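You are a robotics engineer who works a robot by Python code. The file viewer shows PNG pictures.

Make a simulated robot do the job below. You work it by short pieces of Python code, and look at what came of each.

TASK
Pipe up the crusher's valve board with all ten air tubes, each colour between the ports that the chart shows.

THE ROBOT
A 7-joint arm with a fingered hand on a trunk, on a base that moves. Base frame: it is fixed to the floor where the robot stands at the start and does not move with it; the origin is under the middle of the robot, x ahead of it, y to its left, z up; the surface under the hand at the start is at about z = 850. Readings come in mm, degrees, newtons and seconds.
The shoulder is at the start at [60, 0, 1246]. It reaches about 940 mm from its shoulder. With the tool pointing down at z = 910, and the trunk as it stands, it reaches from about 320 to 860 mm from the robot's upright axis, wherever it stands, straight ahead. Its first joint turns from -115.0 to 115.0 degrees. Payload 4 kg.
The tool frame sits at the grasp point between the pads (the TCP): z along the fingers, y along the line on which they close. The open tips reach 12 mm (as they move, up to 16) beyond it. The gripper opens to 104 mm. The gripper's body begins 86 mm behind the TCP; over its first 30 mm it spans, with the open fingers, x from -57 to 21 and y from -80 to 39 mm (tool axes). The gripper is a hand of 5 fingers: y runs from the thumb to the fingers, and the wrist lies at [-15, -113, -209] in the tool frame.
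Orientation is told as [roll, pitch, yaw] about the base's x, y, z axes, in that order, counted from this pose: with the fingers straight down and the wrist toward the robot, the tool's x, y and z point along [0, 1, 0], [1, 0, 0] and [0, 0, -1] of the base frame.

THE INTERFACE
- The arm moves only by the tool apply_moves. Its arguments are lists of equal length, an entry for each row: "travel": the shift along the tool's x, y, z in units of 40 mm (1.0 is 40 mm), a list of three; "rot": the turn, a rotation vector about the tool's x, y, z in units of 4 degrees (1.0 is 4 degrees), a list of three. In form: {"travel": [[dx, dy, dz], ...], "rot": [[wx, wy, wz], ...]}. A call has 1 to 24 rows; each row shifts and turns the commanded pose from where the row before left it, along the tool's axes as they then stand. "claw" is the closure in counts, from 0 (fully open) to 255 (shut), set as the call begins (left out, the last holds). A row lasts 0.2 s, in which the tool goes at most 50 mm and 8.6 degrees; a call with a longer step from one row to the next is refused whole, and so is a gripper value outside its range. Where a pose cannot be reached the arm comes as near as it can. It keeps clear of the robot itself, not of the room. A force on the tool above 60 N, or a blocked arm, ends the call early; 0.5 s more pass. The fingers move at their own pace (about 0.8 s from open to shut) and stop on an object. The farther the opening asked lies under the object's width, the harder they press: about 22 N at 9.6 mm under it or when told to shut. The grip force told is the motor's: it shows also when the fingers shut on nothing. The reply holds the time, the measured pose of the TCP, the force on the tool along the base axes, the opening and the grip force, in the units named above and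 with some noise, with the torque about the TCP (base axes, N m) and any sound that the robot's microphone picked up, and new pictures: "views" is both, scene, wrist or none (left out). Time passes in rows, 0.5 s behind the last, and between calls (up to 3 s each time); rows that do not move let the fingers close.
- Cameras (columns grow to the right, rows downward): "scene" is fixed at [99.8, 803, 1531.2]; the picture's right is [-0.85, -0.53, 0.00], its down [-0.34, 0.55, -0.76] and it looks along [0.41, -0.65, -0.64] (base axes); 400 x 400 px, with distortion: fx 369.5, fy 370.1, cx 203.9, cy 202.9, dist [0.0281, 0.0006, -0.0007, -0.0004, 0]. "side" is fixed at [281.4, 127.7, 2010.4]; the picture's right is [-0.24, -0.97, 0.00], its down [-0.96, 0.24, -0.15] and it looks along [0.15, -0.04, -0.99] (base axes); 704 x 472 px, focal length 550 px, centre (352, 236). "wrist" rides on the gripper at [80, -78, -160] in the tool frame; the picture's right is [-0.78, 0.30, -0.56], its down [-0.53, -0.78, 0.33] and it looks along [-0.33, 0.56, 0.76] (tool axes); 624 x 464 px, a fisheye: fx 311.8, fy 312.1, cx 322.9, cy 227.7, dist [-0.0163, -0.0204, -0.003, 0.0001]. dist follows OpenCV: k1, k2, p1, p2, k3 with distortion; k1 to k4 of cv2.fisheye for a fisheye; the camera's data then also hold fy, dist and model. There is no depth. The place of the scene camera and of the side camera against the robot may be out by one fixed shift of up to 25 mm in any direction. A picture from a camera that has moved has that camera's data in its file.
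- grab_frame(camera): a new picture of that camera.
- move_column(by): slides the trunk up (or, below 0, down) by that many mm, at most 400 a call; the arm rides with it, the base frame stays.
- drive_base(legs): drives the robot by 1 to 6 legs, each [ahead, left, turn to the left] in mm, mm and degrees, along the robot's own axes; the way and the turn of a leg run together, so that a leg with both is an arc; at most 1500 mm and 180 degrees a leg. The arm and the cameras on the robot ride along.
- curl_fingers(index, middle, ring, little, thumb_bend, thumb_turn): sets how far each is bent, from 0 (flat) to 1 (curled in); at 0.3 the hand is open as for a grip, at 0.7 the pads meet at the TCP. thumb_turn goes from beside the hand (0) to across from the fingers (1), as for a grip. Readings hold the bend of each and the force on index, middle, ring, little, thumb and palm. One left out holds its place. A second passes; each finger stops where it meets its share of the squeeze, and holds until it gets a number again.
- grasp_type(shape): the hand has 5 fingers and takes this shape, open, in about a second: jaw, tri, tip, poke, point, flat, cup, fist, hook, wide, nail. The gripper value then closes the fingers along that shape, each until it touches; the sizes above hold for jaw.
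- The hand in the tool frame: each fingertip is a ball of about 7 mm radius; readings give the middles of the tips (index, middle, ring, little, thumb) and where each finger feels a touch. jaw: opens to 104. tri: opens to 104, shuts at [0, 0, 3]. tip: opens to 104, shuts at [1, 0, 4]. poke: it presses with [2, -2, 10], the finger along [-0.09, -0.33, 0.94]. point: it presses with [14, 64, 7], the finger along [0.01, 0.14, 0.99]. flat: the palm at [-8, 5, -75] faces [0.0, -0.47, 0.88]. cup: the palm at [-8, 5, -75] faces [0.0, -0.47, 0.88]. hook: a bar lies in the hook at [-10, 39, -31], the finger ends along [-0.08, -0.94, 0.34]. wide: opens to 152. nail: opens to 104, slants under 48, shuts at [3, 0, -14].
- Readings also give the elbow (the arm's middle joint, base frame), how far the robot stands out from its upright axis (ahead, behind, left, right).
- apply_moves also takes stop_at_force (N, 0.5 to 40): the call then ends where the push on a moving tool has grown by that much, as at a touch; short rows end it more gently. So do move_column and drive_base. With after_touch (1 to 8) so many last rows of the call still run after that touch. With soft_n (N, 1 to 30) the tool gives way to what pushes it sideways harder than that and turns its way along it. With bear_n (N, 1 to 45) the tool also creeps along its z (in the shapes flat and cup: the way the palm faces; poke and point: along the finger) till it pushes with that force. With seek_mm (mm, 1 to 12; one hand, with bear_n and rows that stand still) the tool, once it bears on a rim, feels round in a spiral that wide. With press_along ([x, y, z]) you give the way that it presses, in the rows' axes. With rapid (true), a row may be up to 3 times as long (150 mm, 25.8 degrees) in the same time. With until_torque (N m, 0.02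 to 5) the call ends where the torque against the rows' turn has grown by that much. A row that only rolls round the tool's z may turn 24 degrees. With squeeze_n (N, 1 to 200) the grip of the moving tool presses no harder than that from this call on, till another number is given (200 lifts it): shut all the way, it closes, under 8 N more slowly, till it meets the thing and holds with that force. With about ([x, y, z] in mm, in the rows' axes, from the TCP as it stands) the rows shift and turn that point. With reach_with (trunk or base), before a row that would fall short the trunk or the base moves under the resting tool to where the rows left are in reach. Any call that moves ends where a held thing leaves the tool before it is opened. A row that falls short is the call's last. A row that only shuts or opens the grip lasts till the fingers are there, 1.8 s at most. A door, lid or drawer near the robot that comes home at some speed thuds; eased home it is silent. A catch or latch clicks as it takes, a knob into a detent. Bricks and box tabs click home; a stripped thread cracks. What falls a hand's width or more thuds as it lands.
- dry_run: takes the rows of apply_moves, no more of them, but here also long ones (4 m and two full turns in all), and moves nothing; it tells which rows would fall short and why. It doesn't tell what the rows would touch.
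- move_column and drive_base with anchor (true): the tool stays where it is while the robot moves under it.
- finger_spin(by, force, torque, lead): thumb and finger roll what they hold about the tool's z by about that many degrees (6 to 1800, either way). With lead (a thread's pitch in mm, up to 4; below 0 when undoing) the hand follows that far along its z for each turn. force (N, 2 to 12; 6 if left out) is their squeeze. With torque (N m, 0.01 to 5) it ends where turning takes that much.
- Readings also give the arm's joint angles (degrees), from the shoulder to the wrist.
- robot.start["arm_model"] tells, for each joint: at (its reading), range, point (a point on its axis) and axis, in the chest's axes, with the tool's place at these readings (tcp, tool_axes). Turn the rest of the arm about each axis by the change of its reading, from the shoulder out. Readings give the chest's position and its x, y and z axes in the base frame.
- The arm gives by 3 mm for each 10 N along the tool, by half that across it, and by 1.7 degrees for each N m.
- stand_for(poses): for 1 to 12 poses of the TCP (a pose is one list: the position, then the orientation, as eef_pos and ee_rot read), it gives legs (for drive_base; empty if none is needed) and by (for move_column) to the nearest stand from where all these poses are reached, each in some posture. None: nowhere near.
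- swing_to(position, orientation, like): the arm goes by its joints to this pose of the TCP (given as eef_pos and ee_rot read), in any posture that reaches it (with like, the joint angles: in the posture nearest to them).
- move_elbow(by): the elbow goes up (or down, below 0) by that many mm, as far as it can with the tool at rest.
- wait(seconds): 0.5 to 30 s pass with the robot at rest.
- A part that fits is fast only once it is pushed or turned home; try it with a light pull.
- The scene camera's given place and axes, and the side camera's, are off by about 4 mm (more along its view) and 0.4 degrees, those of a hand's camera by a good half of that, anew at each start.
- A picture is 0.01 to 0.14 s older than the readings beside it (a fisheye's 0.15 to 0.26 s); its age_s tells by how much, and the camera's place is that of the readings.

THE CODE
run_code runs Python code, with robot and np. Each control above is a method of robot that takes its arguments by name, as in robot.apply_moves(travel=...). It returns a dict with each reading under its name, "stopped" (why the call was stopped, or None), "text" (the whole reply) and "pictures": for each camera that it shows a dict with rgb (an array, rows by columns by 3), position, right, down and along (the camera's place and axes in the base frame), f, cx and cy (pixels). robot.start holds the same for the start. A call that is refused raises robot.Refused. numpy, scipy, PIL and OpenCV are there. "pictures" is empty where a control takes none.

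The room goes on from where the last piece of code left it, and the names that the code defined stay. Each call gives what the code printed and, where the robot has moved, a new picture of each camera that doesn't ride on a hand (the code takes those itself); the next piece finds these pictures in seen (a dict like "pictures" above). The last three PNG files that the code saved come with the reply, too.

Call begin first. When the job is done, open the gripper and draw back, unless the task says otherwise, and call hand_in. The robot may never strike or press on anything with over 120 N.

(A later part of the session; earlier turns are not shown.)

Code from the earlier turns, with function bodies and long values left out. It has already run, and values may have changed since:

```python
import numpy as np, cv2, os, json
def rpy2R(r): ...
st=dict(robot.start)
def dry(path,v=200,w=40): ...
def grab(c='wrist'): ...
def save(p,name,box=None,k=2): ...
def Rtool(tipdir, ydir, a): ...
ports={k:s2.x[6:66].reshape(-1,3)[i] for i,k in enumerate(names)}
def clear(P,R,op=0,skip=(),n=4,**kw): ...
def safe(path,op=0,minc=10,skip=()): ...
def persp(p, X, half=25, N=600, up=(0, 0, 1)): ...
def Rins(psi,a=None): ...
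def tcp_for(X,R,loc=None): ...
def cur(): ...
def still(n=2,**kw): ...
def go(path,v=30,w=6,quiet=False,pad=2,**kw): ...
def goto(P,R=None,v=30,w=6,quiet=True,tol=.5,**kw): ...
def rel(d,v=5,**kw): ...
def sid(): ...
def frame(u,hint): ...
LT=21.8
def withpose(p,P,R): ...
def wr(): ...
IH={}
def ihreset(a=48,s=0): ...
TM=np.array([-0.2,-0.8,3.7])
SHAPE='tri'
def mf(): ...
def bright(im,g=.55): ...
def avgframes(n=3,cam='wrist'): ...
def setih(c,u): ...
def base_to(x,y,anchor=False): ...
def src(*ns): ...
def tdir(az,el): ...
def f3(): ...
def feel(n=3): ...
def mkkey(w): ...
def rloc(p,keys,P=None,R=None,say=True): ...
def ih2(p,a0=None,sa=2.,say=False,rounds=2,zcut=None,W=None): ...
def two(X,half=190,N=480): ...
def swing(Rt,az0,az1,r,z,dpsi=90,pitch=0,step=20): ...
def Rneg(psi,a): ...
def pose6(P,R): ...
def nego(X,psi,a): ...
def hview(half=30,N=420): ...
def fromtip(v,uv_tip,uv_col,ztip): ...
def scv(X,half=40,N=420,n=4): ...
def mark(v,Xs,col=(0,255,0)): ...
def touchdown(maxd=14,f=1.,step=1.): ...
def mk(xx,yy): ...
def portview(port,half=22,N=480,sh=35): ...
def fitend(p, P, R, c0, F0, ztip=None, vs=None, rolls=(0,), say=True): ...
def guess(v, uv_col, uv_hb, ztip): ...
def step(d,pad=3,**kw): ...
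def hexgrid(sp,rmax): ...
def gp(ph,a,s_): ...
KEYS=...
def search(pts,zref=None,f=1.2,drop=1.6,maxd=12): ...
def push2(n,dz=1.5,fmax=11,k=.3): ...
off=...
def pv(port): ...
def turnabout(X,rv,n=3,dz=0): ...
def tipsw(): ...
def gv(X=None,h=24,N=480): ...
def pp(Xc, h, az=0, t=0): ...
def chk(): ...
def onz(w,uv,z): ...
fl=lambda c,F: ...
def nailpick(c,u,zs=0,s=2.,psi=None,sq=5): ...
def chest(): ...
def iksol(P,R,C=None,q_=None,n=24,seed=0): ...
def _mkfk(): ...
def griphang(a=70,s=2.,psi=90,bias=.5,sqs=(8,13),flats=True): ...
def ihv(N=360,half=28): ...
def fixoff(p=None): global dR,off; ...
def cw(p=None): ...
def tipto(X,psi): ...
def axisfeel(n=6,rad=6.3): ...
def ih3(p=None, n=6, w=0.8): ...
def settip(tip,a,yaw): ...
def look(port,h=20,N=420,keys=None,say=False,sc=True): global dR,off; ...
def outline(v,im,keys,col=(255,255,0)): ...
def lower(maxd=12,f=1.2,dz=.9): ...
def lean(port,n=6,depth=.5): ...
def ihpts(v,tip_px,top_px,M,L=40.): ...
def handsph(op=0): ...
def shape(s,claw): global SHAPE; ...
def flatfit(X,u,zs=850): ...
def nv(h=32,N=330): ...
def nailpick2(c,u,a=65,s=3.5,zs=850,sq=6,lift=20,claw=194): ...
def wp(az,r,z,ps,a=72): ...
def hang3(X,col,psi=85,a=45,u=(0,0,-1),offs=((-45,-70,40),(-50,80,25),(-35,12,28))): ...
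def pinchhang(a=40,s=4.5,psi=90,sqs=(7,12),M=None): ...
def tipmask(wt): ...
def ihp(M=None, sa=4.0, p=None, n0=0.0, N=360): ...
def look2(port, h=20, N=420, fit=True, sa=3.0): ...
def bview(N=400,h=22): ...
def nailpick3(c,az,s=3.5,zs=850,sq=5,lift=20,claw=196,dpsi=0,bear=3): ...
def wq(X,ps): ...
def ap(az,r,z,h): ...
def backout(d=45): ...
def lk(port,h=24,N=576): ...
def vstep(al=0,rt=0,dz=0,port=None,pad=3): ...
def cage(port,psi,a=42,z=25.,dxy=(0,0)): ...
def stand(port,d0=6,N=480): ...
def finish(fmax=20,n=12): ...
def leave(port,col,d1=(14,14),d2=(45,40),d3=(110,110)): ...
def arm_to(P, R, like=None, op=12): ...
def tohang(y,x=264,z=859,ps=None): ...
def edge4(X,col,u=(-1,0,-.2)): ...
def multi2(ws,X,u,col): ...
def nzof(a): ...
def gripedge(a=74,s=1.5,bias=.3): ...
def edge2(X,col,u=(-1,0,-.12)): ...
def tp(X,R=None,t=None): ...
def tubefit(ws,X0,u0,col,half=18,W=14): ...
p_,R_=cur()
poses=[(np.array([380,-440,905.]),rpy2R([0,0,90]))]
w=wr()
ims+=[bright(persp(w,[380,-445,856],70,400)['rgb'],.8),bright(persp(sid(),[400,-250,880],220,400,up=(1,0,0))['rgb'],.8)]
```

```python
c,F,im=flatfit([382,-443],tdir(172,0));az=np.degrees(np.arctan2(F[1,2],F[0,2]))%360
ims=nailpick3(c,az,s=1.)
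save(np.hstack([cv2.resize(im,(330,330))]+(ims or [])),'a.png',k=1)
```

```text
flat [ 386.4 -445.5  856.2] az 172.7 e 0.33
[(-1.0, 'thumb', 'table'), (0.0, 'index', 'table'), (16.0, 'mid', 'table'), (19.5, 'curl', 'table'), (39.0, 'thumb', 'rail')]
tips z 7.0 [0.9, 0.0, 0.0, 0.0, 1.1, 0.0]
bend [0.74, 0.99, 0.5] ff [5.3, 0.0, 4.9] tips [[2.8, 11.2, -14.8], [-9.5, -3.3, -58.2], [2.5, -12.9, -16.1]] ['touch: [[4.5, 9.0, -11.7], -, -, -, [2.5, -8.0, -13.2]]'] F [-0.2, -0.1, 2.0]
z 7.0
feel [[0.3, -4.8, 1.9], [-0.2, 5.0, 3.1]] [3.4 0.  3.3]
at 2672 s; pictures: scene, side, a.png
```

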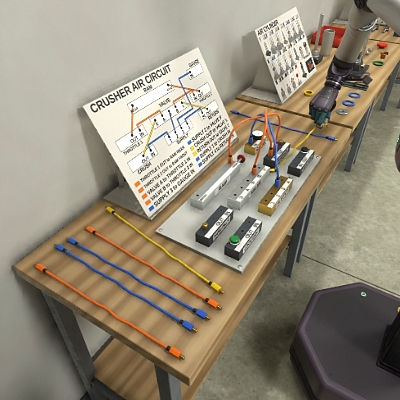

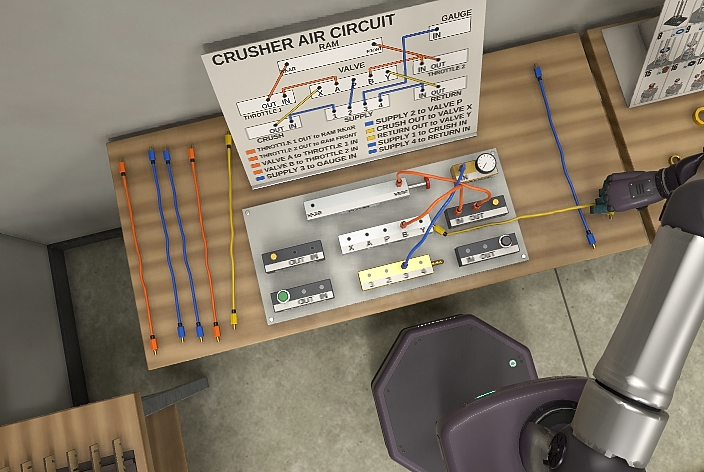

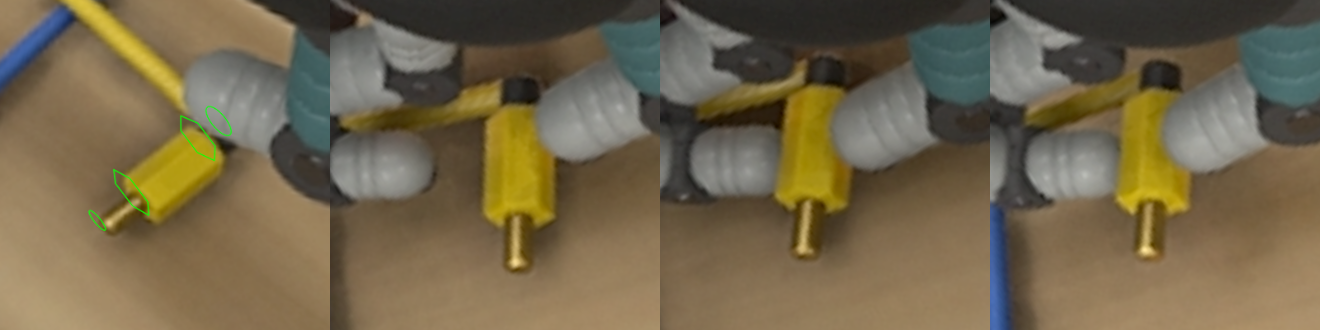

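```python
R9=rpy2R([0,0,90]);M=IH['c'].copy()
P1=[(tcp_for(X,R,M),R) for X,R in (([400,-440,980],rpy2R([0,0,70])),([408,-400,1090],rpy2R([0,0,60])),([412,-420,1150],rpy2R([0,0,60])),([415,-430,1200],rpy2R([0,0,60])))]
P2=[(tcp_for(X,R,M),R) for X,R in (([440,-380,1270],rpy2R([0,0,60])),([660,-325,1270],rpy2R([0,0,50])),([655,-322,1215],rpy2R([0,0,50])),([560,-322,1150],rpy2R([0,0,60])),([430,-322,1010],rpy2R([0,0,80])),([330,-322,900],R9))]
print(dry(P1+P2)[:300])
if safe(P1): go(P1,v=12,w=4,quiet=True,stop_at_force=3);still(3);f3()
save(np.hstack([nv(40,400),bright(scv([420,-280,1020],230,400)['rgb'],.8),bright(persp(sid(),[400,-250,880],220,400,up=(1,0,0))['rgb'],.8)]),'a.png',k=1.1)
```

```text
every row is in reach
fingertips at the last pose, as now bent (base frame): [[330.0, -310.0, 899.0], [343.0, -323.0, 942.0], [359.0, -325.0, 949.0], [370.0, -326.0, 954.0], [331.0, -333.0, 900.0]]
bend [0.75, 0.99, 0.5] ff [3.5, 0.0, 3.5] tips [[2.7, 8.7, -13.1], [-9.5, -3.3, -58.2], [2.1, -13.1, -15.0]] ['touch: [[1.9, 3.3, -9.4], -, -, -, [1.3, -7.6, -8.9]]'] F [-0.2, 0.0, -0.6]
at 2688 s; pictures: scene, side, a.png
```

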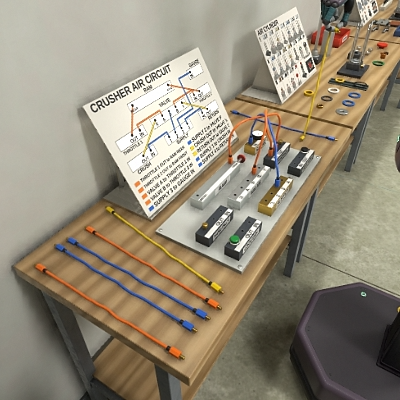

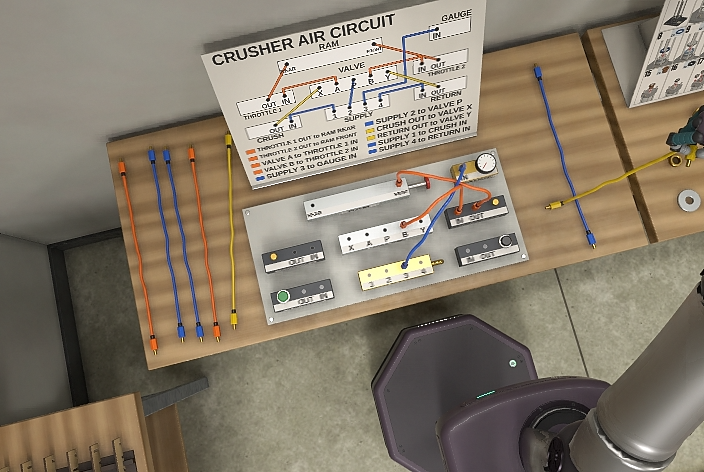

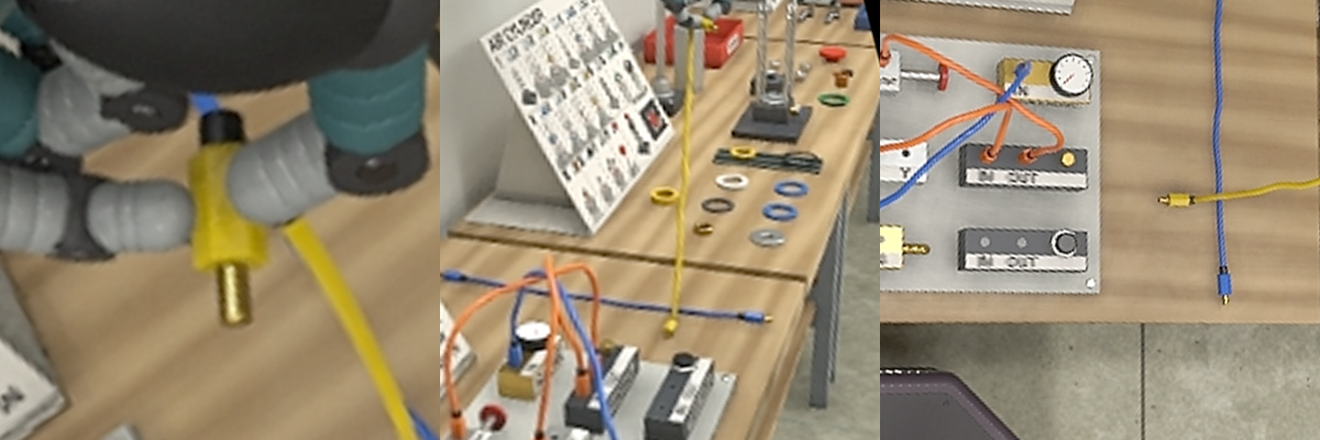

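```python
P2=[(tcp_for(X,R,M),R) for X,R in (([440,-380,1240],rpy2R([0,0,60])),([670,-325,1245],rpy2R([0,0,50])),([665,-322,1215],rpy2R([0,0,50])),([560,-322,1160],rpy2R([0,0,60])),([430,-322,1030],rpy2R([0,0,80])),([340,-322,905],R9))]
if safe(P2):
    go(P2[:2],v=16,w=4,quiet=True,stop_at_force=3) if False else go(P2[:2],v=14,w=4,quiet=True);still(6);go(P2[2:],v=14,w=4,quiet=True);still(2);f3()
save(np.hstack([nv(40,400),bright(scv([500,-320,900],230,400)['rgb'],.8),bright(persp(sid(),[500,-300,860],240,400,up=(1,0,0))['rgb'],.8)]),'a.png',k=1.1)
```

```text
bend [0.75, 0.99, 0.5] ff [4.6, 0.0, 4.7] tips [[4.6, 9.4, -14.2], [-9.5, -3.3, -58.2], [2.7, -13.1, -14.3]] ['touch: [[1.4, 4.3, -10.7], -, -, -, [1.6, -8.1, -8.6]]'] F [-0.1, -0.2, -1.0]
at 2703 s; pictures: scene, side, a.png
```

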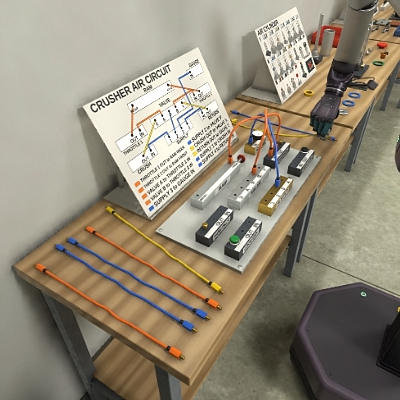

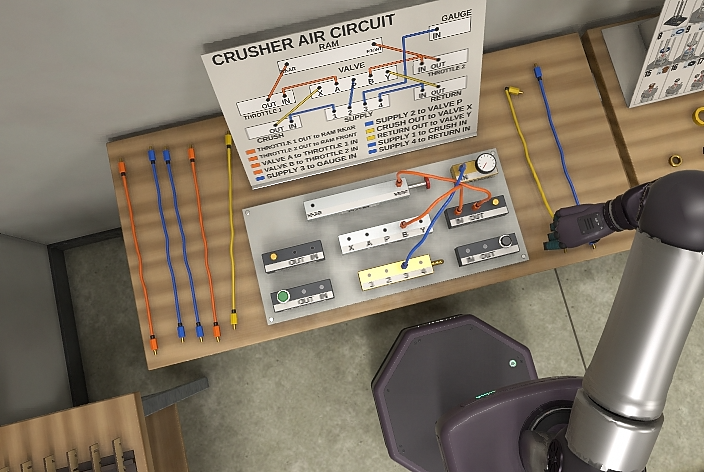

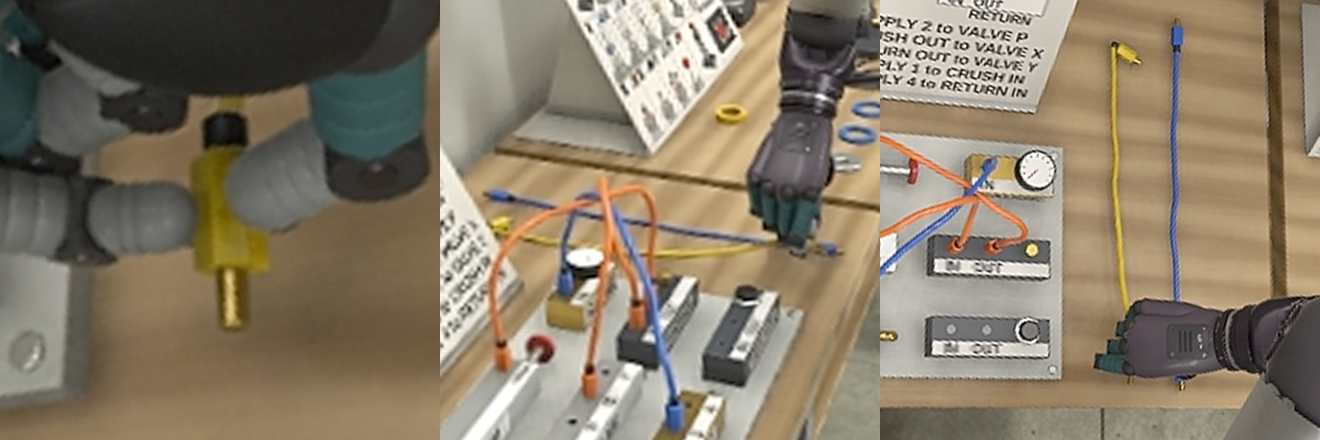

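```python
ims=tohang(-322,x=266)
if ims: save(np.hstack(ims),'a.png',k=1.2)
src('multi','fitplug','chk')
```

```text
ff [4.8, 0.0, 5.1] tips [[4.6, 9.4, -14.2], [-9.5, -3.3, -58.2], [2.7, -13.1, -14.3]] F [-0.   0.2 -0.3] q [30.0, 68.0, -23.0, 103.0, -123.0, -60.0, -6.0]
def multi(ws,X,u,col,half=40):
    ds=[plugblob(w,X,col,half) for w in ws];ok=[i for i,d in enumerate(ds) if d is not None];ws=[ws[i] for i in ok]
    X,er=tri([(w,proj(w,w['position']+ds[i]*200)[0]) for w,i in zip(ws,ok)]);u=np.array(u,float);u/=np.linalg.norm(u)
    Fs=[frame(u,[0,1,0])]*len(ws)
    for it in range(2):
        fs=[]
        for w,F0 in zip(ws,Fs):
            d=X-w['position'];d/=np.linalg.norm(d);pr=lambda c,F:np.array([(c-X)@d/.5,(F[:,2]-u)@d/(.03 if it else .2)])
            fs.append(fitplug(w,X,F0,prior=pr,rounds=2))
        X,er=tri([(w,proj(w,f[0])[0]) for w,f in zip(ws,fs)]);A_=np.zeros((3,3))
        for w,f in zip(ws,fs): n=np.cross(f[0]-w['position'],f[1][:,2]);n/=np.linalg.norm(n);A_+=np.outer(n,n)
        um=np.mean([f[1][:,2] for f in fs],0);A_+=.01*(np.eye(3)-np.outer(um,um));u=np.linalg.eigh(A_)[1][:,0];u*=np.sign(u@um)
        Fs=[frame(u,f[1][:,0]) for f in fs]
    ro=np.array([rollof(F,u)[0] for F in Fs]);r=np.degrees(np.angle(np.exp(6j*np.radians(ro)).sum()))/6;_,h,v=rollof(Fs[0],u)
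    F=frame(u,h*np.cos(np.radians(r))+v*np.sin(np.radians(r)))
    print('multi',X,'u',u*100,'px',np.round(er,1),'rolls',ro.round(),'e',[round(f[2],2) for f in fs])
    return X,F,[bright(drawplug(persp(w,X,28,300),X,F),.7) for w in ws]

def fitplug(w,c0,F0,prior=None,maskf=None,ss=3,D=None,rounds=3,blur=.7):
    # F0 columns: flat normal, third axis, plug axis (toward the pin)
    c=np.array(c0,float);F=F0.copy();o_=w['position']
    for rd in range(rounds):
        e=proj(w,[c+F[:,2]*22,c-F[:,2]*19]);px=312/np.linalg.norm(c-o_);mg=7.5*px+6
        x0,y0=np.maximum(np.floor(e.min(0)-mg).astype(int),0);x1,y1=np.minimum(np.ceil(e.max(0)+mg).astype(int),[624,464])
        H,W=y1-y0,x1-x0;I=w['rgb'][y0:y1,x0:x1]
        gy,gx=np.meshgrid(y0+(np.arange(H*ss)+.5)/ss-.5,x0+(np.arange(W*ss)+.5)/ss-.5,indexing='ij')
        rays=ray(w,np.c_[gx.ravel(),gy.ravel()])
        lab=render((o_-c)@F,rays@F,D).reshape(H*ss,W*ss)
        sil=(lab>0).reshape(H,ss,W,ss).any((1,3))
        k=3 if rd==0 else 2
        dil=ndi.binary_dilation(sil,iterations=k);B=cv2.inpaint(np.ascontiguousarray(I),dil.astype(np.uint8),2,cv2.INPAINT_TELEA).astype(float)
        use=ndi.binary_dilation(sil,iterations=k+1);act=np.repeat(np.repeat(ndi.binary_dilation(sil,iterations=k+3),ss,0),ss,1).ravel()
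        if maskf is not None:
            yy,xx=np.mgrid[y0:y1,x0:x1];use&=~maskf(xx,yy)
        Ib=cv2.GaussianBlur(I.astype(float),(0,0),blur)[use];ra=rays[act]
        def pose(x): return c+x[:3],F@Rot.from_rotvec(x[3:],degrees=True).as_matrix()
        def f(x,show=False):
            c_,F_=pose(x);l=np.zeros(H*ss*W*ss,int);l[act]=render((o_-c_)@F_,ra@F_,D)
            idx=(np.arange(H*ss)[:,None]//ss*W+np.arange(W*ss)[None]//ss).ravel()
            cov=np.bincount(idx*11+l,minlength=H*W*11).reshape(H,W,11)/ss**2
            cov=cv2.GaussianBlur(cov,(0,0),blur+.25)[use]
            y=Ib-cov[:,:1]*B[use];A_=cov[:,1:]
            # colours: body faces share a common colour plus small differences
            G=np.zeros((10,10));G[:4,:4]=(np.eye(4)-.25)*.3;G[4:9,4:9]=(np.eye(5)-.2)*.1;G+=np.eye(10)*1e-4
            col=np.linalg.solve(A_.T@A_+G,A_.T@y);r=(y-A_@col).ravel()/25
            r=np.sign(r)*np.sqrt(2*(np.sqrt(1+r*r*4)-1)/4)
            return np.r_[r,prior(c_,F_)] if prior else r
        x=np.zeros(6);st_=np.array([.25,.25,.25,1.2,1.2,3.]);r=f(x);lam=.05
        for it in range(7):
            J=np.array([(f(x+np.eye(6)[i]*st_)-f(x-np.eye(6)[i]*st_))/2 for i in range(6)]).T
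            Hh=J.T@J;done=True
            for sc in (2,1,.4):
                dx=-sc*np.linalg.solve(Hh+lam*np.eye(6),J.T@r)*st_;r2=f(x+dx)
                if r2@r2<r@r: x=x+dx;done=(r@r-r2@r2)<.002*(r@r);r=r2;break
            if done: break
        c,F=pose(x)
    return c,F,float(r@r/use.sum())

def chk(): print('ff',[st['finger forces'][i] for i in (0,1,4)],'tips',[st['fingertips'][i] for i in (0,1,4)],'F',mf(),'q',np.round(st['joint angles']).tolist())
at 2713 s; pictures: scene, side, a.png
```

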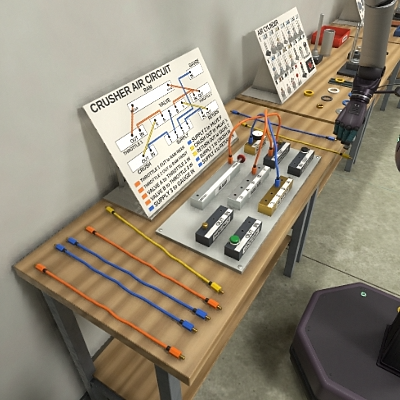

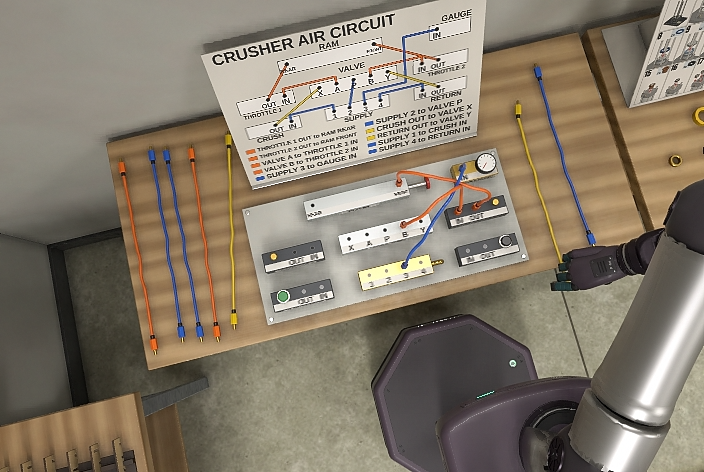

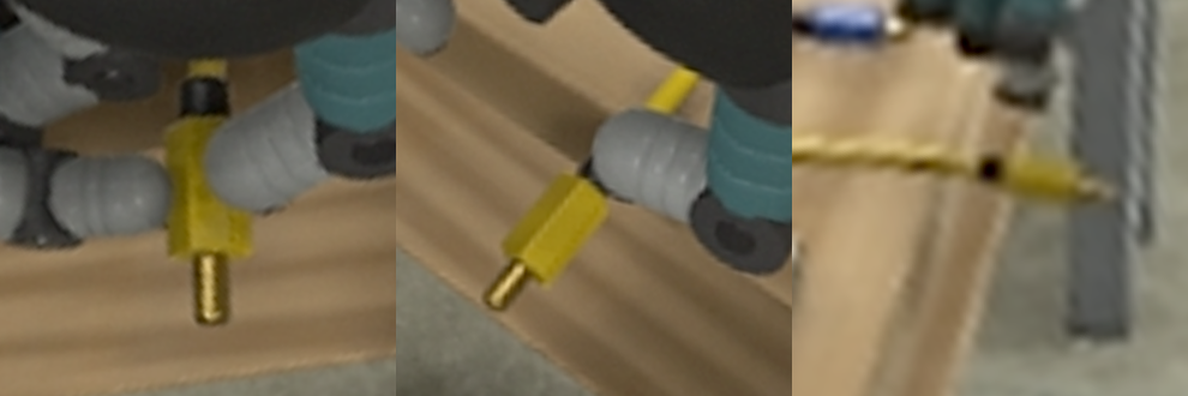

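```python
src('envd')
S0=SHAPE;SHAPE='tri'
def cleartab(port,hs,As=(74,82,88),s=2.5,d=6):
    for a in As:
        o=[]
        for h in hs:
            R=Rins(h-90,a);P=tcp_for(ports[port]+[0,0,LT+s-d],R,TM);c=clear(P,R,op=0,n=1)[0];o.append('%d:%.0f %s/%s'%(h,c[0],c[1][:3],c[2][:5]))
        print(port,a,' | '.join(o))
cleartab('Y',(160,170,175,180,190,200,210));cleartab('ROUT',(130,150,180,200,220))
SHAPE=S0
```

```text
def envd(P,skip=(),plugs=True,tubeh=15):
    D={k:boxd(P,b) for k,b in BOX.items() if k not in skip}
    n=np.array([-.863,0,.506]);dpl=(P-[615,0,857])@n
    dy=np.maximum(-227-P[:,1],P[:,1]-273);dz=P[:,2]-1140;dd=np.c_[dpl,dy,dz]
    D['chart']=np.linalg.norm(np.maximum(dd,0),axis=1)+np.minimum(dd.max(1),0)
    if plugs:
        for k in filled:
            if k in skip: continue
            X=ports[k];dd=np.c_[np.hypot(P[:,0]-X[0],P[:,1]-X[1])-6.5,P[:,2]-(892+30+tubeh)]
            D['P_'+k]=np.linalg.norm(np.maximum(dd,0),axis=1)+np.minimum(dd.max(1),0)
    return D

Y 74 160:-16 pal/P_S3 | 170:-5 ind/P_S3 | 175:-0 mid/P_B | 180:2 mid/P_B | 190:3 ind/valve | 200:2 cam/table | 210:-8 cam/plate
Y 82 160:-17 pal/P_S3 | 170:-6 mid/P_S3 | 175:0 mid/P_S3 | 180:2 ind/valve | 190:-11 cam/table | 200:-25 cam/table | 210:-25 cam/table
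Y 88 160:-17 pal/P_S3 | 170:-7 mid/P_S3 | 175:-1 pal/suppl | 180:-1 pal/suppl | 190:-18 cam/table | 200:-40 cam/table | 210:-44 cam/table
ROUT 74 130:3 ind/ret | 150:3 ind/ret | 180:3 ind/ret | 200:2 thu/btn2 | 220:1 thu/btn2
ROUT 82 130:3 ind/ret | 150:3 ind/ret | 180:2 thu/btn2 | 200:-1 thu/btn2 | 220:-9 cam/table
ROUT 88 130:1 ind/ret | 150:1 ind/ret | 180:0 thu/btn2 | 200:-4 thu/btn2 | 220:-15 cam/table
at 2713 s; pictures: none, as the robot has not moved
```

```python
rel([0,0,40],v=15,quiet=True);base_to(-162,-108,anchor=True);shape('tri',205)
ims=edge2([266,-322,852],'y')
if ims: save(np.hstack(ims),'a.png',k=1.5)
print(len(KEYS),[ (k['w']['position'].round().tolist(),len(k['X'])) for k in KEYS],st['joint angles'])
```

```text
base [-161.1, -107.5, 0.1] [269.6, -321.4, 926.9]
multi [ 266.8 -323.8  848.8] u [-98.8   0.1 -15.7] px [0. 0.] rolls [3. 2.] e [0.13, 0.23]
refit [ 266.6 -323.8  848.9] [-99.1   0.3 -13.1] [0.13, 0.22]
z by the edge 849.3 roll -2
5 [([579.0, -361.0, 1011.0], 147), ([178.0, 46.0, 967.0], 257), ([194.0, -196.0, 995.0], 224), ([299.0, 119.0, 978.0], 308), ([115.0, -150.0, 971.0], 191)] [41.4, 61.2, -10.1, 116.2, -95.1, -61.3, -51.7]
at 2726 s; pictures: scene, side, a.png
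```

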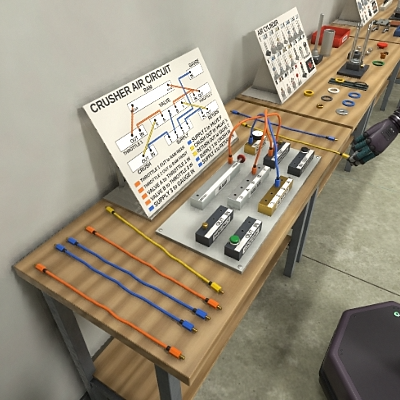

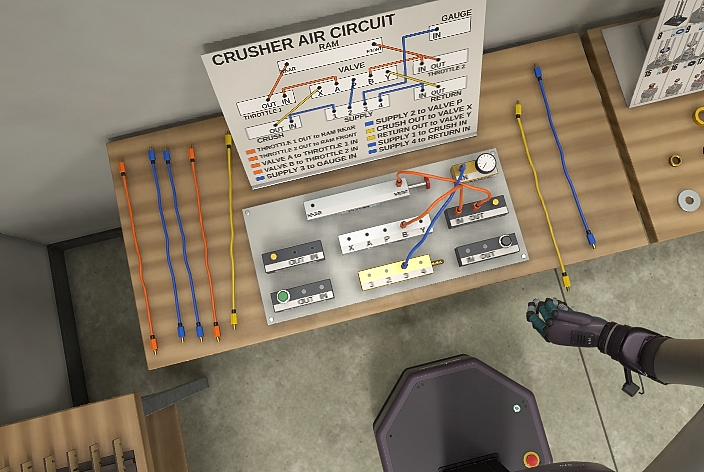

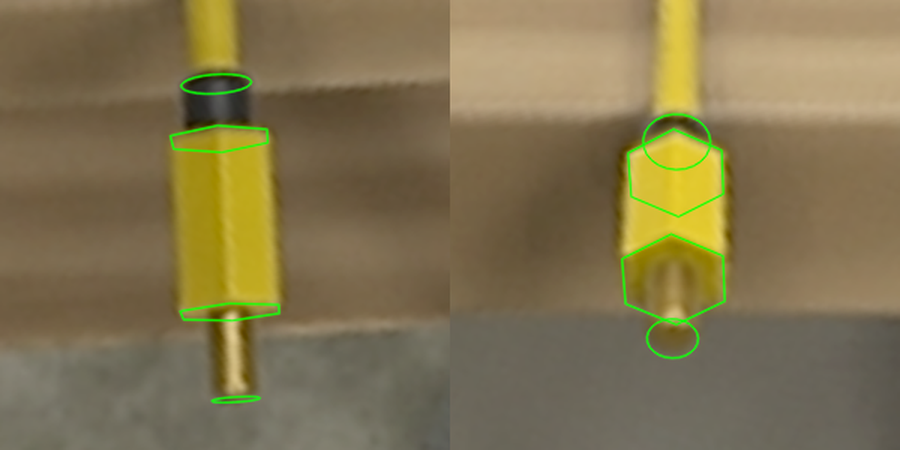

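```python
EC,EF=IH['ec'].copy(),IH['eF'].copy()
def assume(a,s=2.):
    u=np.array([np.sin(np.radians(a)),0,np.cos(np.radians(a))]);IH['F']=frame(u,[0,1,0]);setih(TM+u*s,u)
assume(75);G=ports['Y']
pa=[pp([260,-150,1020],185),pp([320,-62,1010],185)]
if safe(pa,op=8):
    go(pa,v=25,quiet=True);goto(*pa[-1]);still(2);w=fixoff();KEYS.append(mkkey(w));print(len(KEYS[-1]['X']),off)
    pb=[pp([340,-60,955],185),pp([400,-57,930],185),pp([456,-54,928],185)]
    if safe(pb,op=6,minc=0):
        still(3,claw=215);go(pb,v=10,quiet=True,stop_at_force=3);goto(*pb[-1]);still(2);im=look('Y',h=40,keys=[KEYS[2],KEYS[-1]],say=True);chk()
        save(np.hstack([im,bright(scv(G+[-20,0,70],130,420)['rgb'],.8)]),'a.png',k=1.1);save(bright(grab()['rgb'],.8),'b.png',k=1.3)
```

```text
locate [-0.3  1.1  0.2] [0.11, -0.05, 0.09] {'P': 0.2, 'Y': 0.5, 'S1': 0.1, 'S2': 0.0, 'S4': 0.2, 'RIN': 0.1, 'ROUT': 0.1}
213 [-0.3  1.1  0.2]
rloc [-1.3  0.9  0.1] [0.16, -0.15, 0.16] n 101 near 40 med px 0.27
tip-port [-1.1  0.2 14.6] tilt [0.2 0.2] F [-0.1 -0.  -0. ]
ff [0.0, 0.0, 0.0] tips [[8.8, 15.6, 4.2], [-8.7, 15.4, 3.8], [-0.5, -15.9, 2.7]] F [-0.1 -0.  -0. ] q [27.0, 74.0, 16.0, 102.0, -66.0, -62.0, -83.0]
at 2741 s; pictures: scene, side, a.png, b.png
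```

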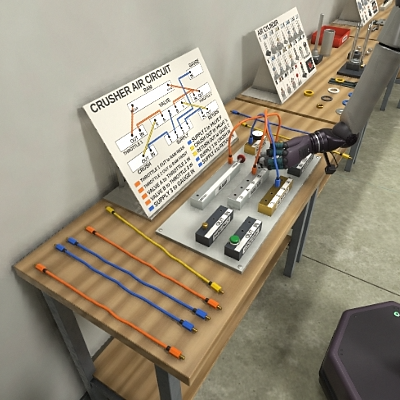

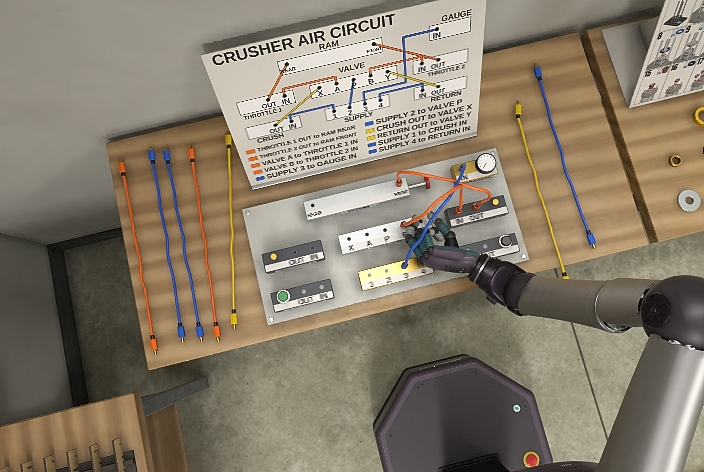

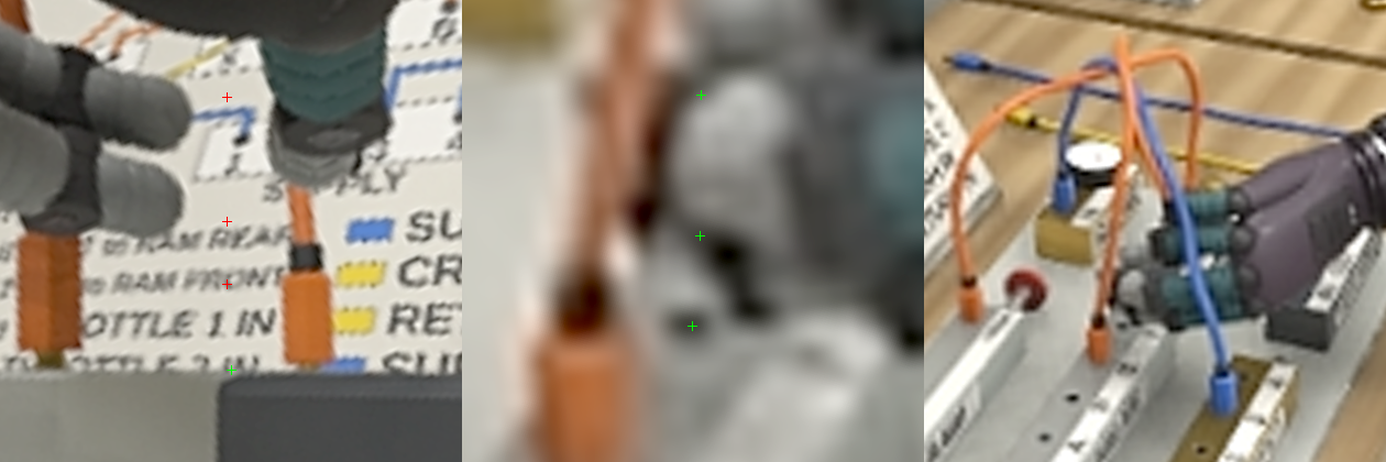

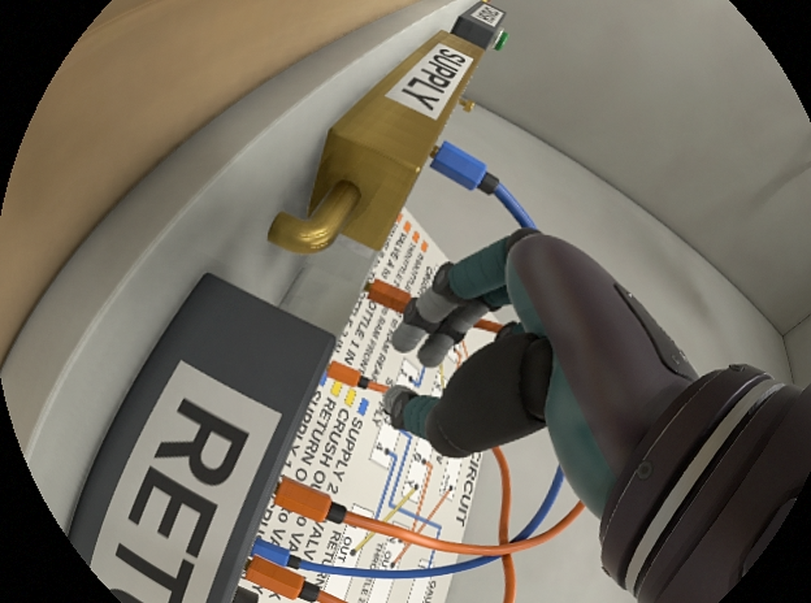

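```python
p=avgframes(3);P,R=rloc(p,[KEYS[2],KEYS[-1]]);KEYS.append(mkkey(withpose(p,P,R)));KY=[KEYS[-2],KEYS[-1]]
pb=[pp([400,-57,930],185),pp([330,-62,955],185),pp([250,-150,1000],185),(np.array([250,-322,930.]),rpy2R([0,0,90]))]
if safe(pb,op=6,minc=0):
    go(pb[:2],v=12,quiet=True,stop_at_force=3);go(pb[2:],v=25,quiet=True);still(3,claw=205)
    IH['ec'],IH['eF']=EC,EF
    R0_=Rtool(EF[:,2],[0,1,0],72)
    assume(72)
    carry=[pp([262,-322,900],180,0,85),pp([250,-322,1000],180,0,45),pp([215,-310,1080],180,0,30),pp([240,-170,1070],185,-50,25),pp([300,-70,1000],185,-70,10)]
    print(dry([(tcp_for(EC,R0_,TM),R0_)]+carry+[pp([340,-60,955],185),pp([456,-54,928],185)])[:300])
    ims=gripedge(72,s=1.5,bias=.3)
    if ims: save(np.hstack(ims),'a.png',k=1.5)
```

```text
rloc [-1.3  1.   0.1] [0.16, -0.15, 0.16] n 101 near 40 med px 0.27
every row is in reach
fingertips at the last pose, as now bent (base frame): [[453.0, -37.0, 921.0], [459.0, -37.0, 938.0], [409.0, -65.0, 972.0], [406.0, -66.0, 984.0], [458.0, -72.0, 930.0]]
[(13.8, 'mid', 'table'), (21.7, 'curl', 'table')] [10.5  2.5 89.5]
a 71.5 yaw -0.5 s 2.7 c [2.2 0.3 4.9] tip [22.9  0.1 11.8] e 0.22
feel [ 1.7 -3.5  0.2] [1.7 1.7 3.4] [10.9, 9.7, -14.0]
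a 71.0 yaw -0.9 s 2.8 c [ 2.3 -1.   5. ] tip [22.9 -1.4 12.1] e 0.29
at 2763 s; pictures: scene, side, a.png
```

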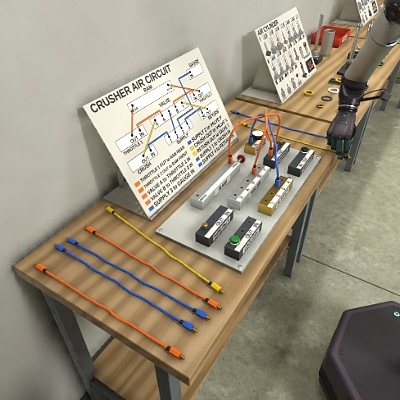

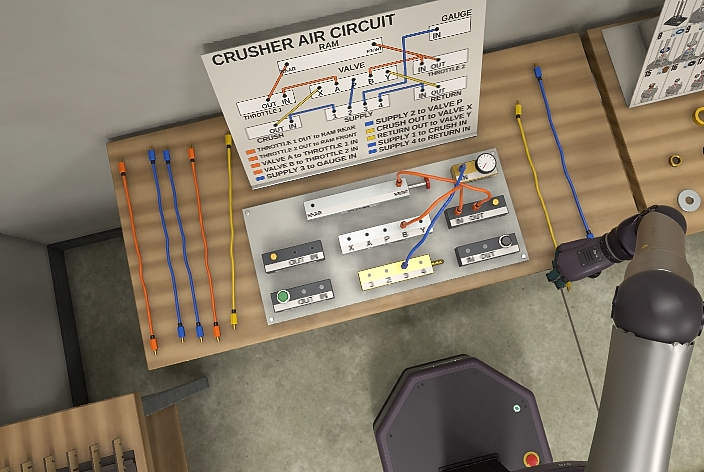

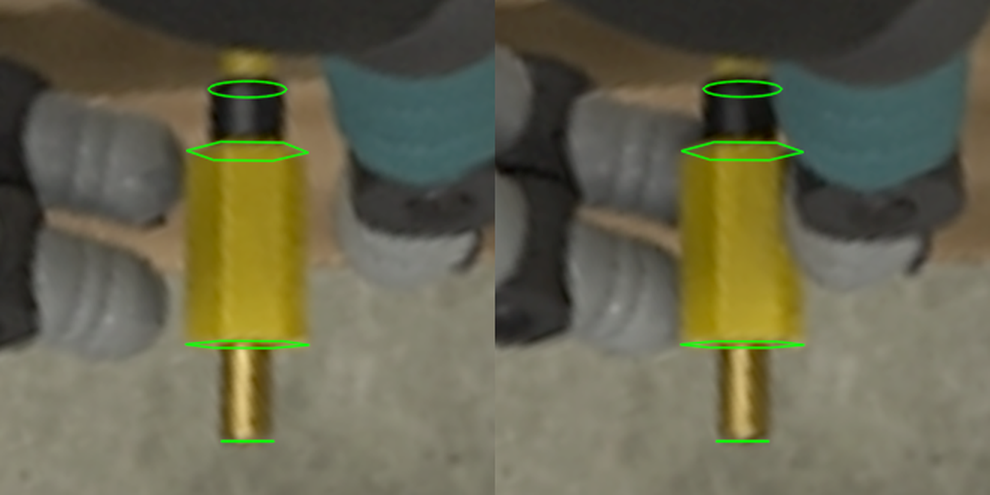

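```python
still(3,claw=215);step([-1.6,0,.4],pad=2);still(8,claw=255,squeeze_n=3);O,Ff=feel(5);print('feel',O@nzof(72),Ff,[st['fingertips'][j][1] for j in (0,1,4)])
still(3,squeeze_n=7);O,Ff=feel(4);print('feel',O@nzof(72),Ff,[st['fingertips'][j][1] for j in (0,1,4)]);ihreset(72,1.2);ih2(avgframes(2),72,3.);save(ihv(330),'a.png',k=1.5)
```

```text
feel [ 2.  -1.4  2. ] [2.6 1.6 3.9] [10.5, 10.4, -13.0]
feel [ 1.2 -3.6  1.9] [4.4 3.1 7.1] [10.7, 11.0, -11.8]
a 69.2 yaw -3.2 s 1.1 c [ 0.5 -0.7  4.9] tip [20.9 -2.  12.6] e 0.23
at 2770 s; pictures: scene, side, a.png
```

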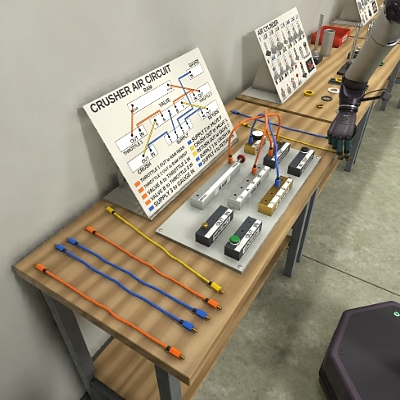

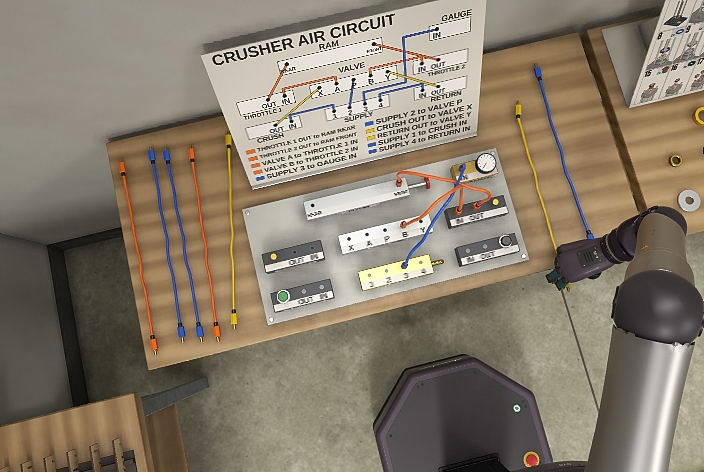

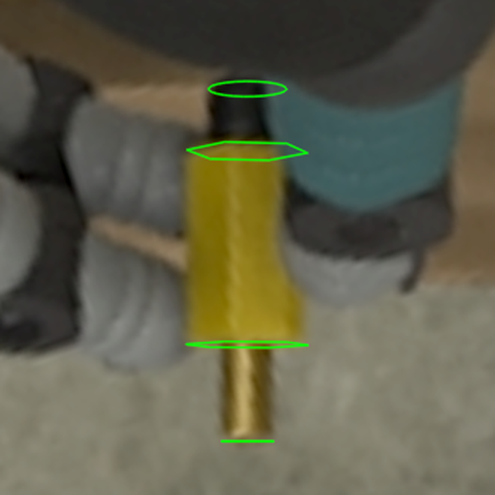

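```python
assume(73,1.1)
carry=[pp([262,-322,900],180,0,85),pp([250,-322,1000],180,0,50),pp([215,-310,1075],180,0,35),pp([240,-170,1065],185,-50,25),pp([290,-75,1000],185,-70,5)]
if safe(carry,op=0,minc=5):
    t0=st['clock'];go(carry,v=22,w=6,quiet=True);print(st['clock']-t0);O,Ff=feel(3);print('feel',O@nzof(73),Ff,[st['fingertips'][j][1] for j in (0,1,4)]);ih2(avgframes(2),73,6.)
    save(np.hstack([ihv(400),bright(scv([380,-200,960],230,400,n=1)['rgb'],.8),bright(persp(sid(),[400,-220,900],240,400,up=(1,0,0))['rgb'],.8)]),'a.png',k=1.1)
```

```text
6.399999999999636
feel [ 1.  -2.   1.4] [4.9 2.7 6.8] [10.7, 11.0, -11.8]
a 70.6 yaw -1.6 s 1.2 c [ 1.2 -1.6  3.5] tip [21.7 -2.2 10.7] e 0.38
at 2777 s; pictures: scene, side, a.png
```

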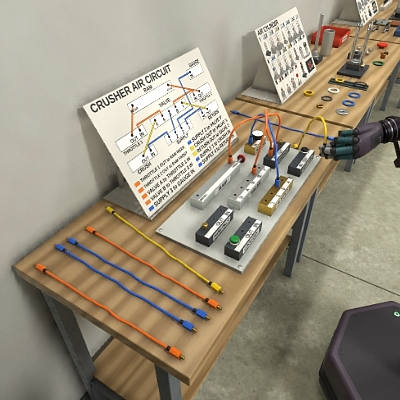

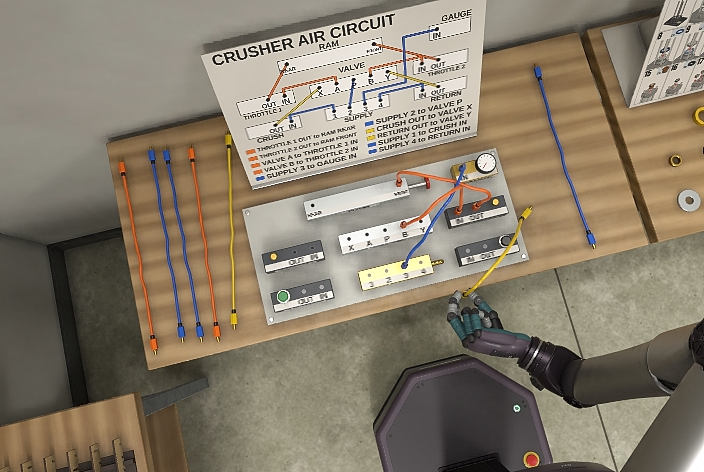

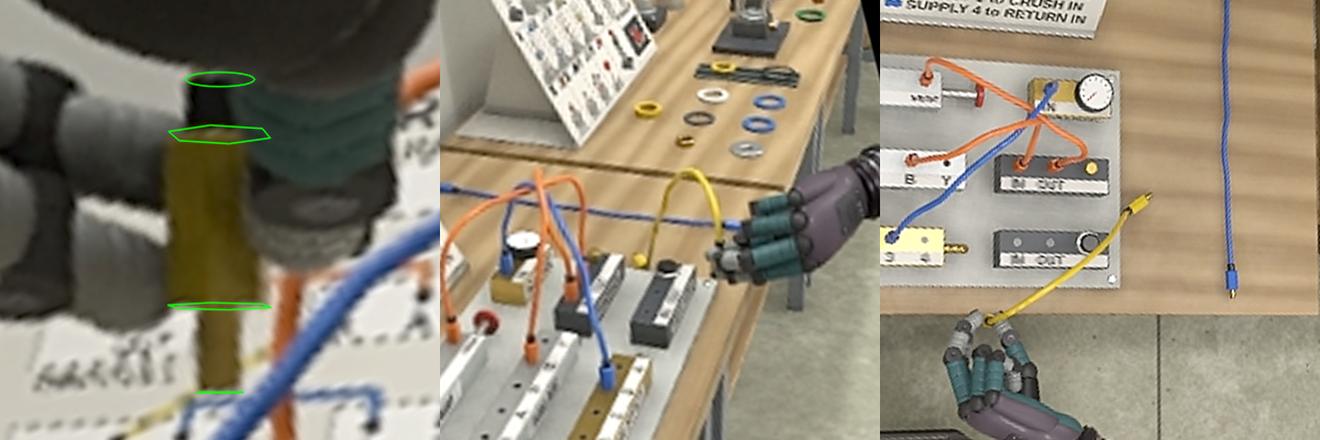

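```python
settip([21.8,-1.9,10.4],71.5,-1);off=np.array([-1.3,1.,.1])
pb=[pp([335,-62,955],187),pp([400,-57,930],187),tipto(G+[0,0,9],97)]
if safe(pb,op=0,minc=0):
    go(pb,v=16,quiet=True,stop_at_force=None) if False else go(pb,v=14,quiet=True);goto(*pb[-1]);ih2(avgframes(2),71.5,3.);i0=ihv(420);im=look('Y',h=30,keys=KY,say=True);O,Ff=feel(2);print(O@nzof(72),Ff)
    save(np.hstack([i0,im]),'a.png',k=1.1)
```

```text
a 71.8 yaw -3.6 s 1.5 c [ 1.2 -1.9  4. ] tip [21.8 -3.3 10.8] e 0.33
rloc [-1.3  1.5 -0.2] [0.12, -0.21, 0.3] n 152 near 43 med px 0.14
tip-port [ 0.5 -0.6  8.4] tilt [ 0.2 -2.7] F [ 0.2 -0.1 -0.3]
[ 1.5 -1.5  2.8] [4.3 2.5 7. ]
at 2782 s; pictures: scene, side, a.png
```

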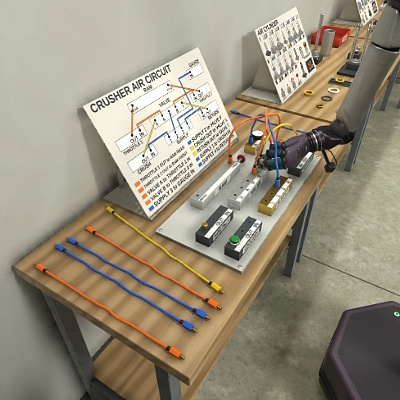

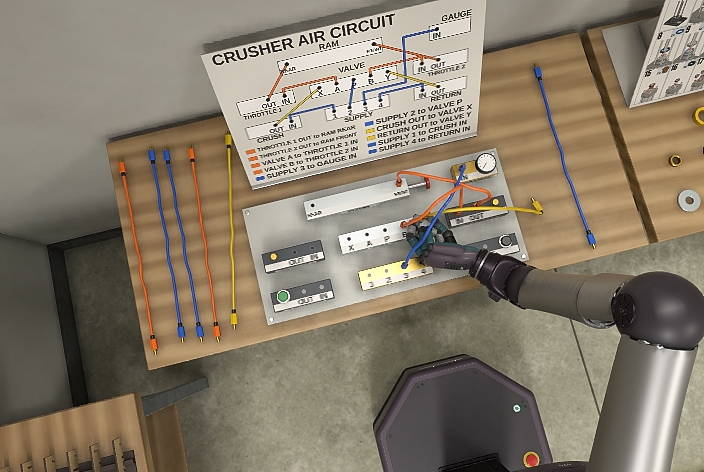

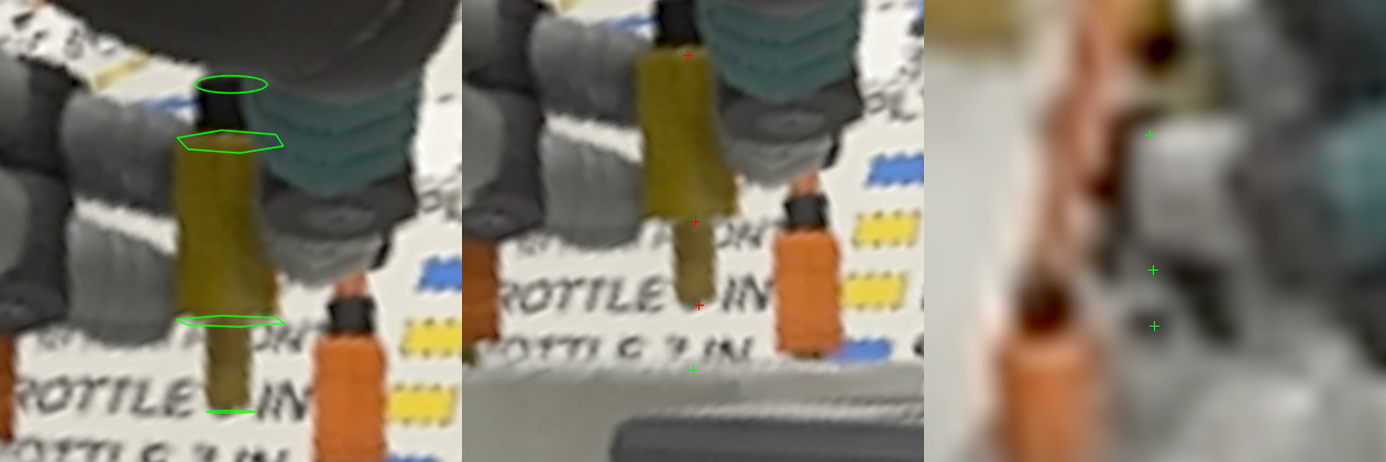

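```python
settip(IH['tip']+[0,.45,-.2],71.8,-3.2);goto(*tipto(G+[0,0,3.5],97),v=4,tol=.4);im=look('Y',h=20,keys=KY,sc=False)
z=lower(9);im2=look('Y',h=20,keys=KY,sc=False);save(np.hstack([im,im2]),'a.png',k=1.3)
```

```text
tip-port [ 0.8 -1.2  3.1] tilt [-0.1  0. ] F [ 0.1  0.2 -0.4]
lowered 4.5 [0.2, 0.3, 0.3, 0.5, 2.9] [-0.3  0.4  2.5]
tip-port [ 0.3 -0.8 -1. ] tilt [-0.   0.1] F [-0.3  0.4  2.5]
at 2788 s; pictures: scene, side, a.png
```

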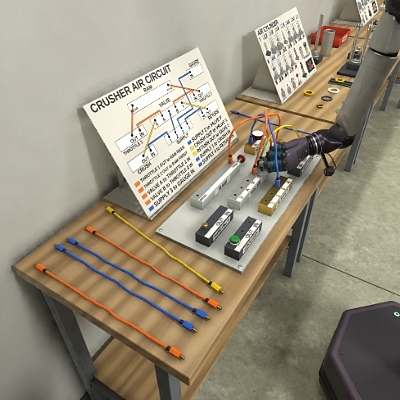

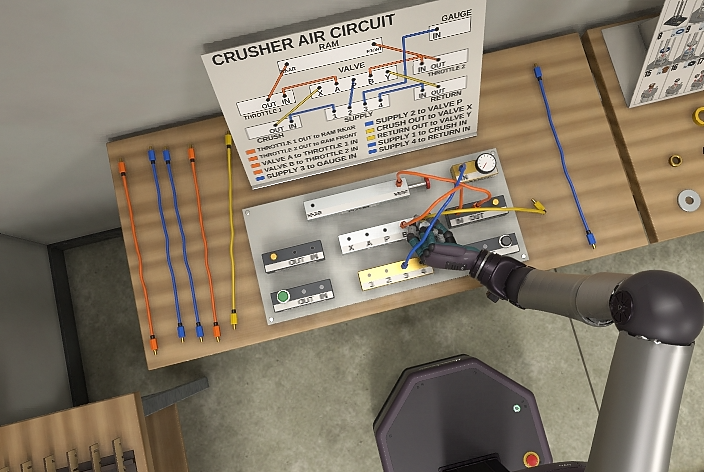

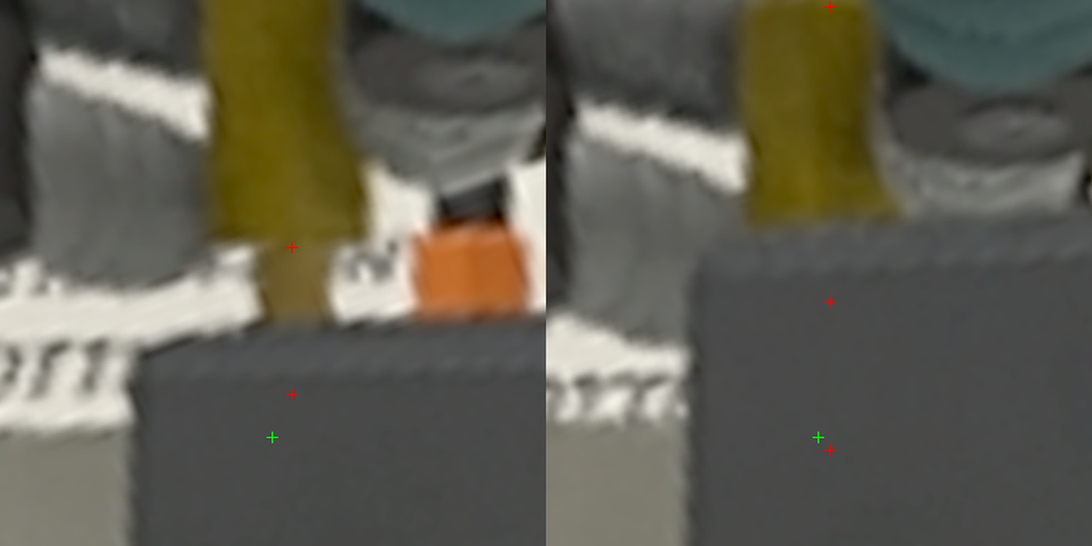

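```python
dv=tdir(31,0)[:2];dl=tdir(121,0)[:2]
step(np.r_[dl*0,2.4],pad=1);step(np.r_[dl*1.0,0],pad=2)
ok=search([(0,0),dv*1.5,-dv*1.5,dv*3,-dv*3],zref=-1.8,maxd=7);print(ok,mf());im=look('Y',h=24,keys=KY,sc=True);save(im,'a.png',k=1.3)
```

```text
(0.0,0.0) -2.3 | (1.3,0.8) -0.7 | (-1.3,-0.8) -1.9 | (2.6,1.5) -7.0 | 
True [-0.4 -1.1  1.6]
tip-port [ 1.9  2.4 -6. ] tilt [-0.1  0. ] F [-0.4 -1.1  1.6]
at 2812 s; pictures: scene, side, a.png
```

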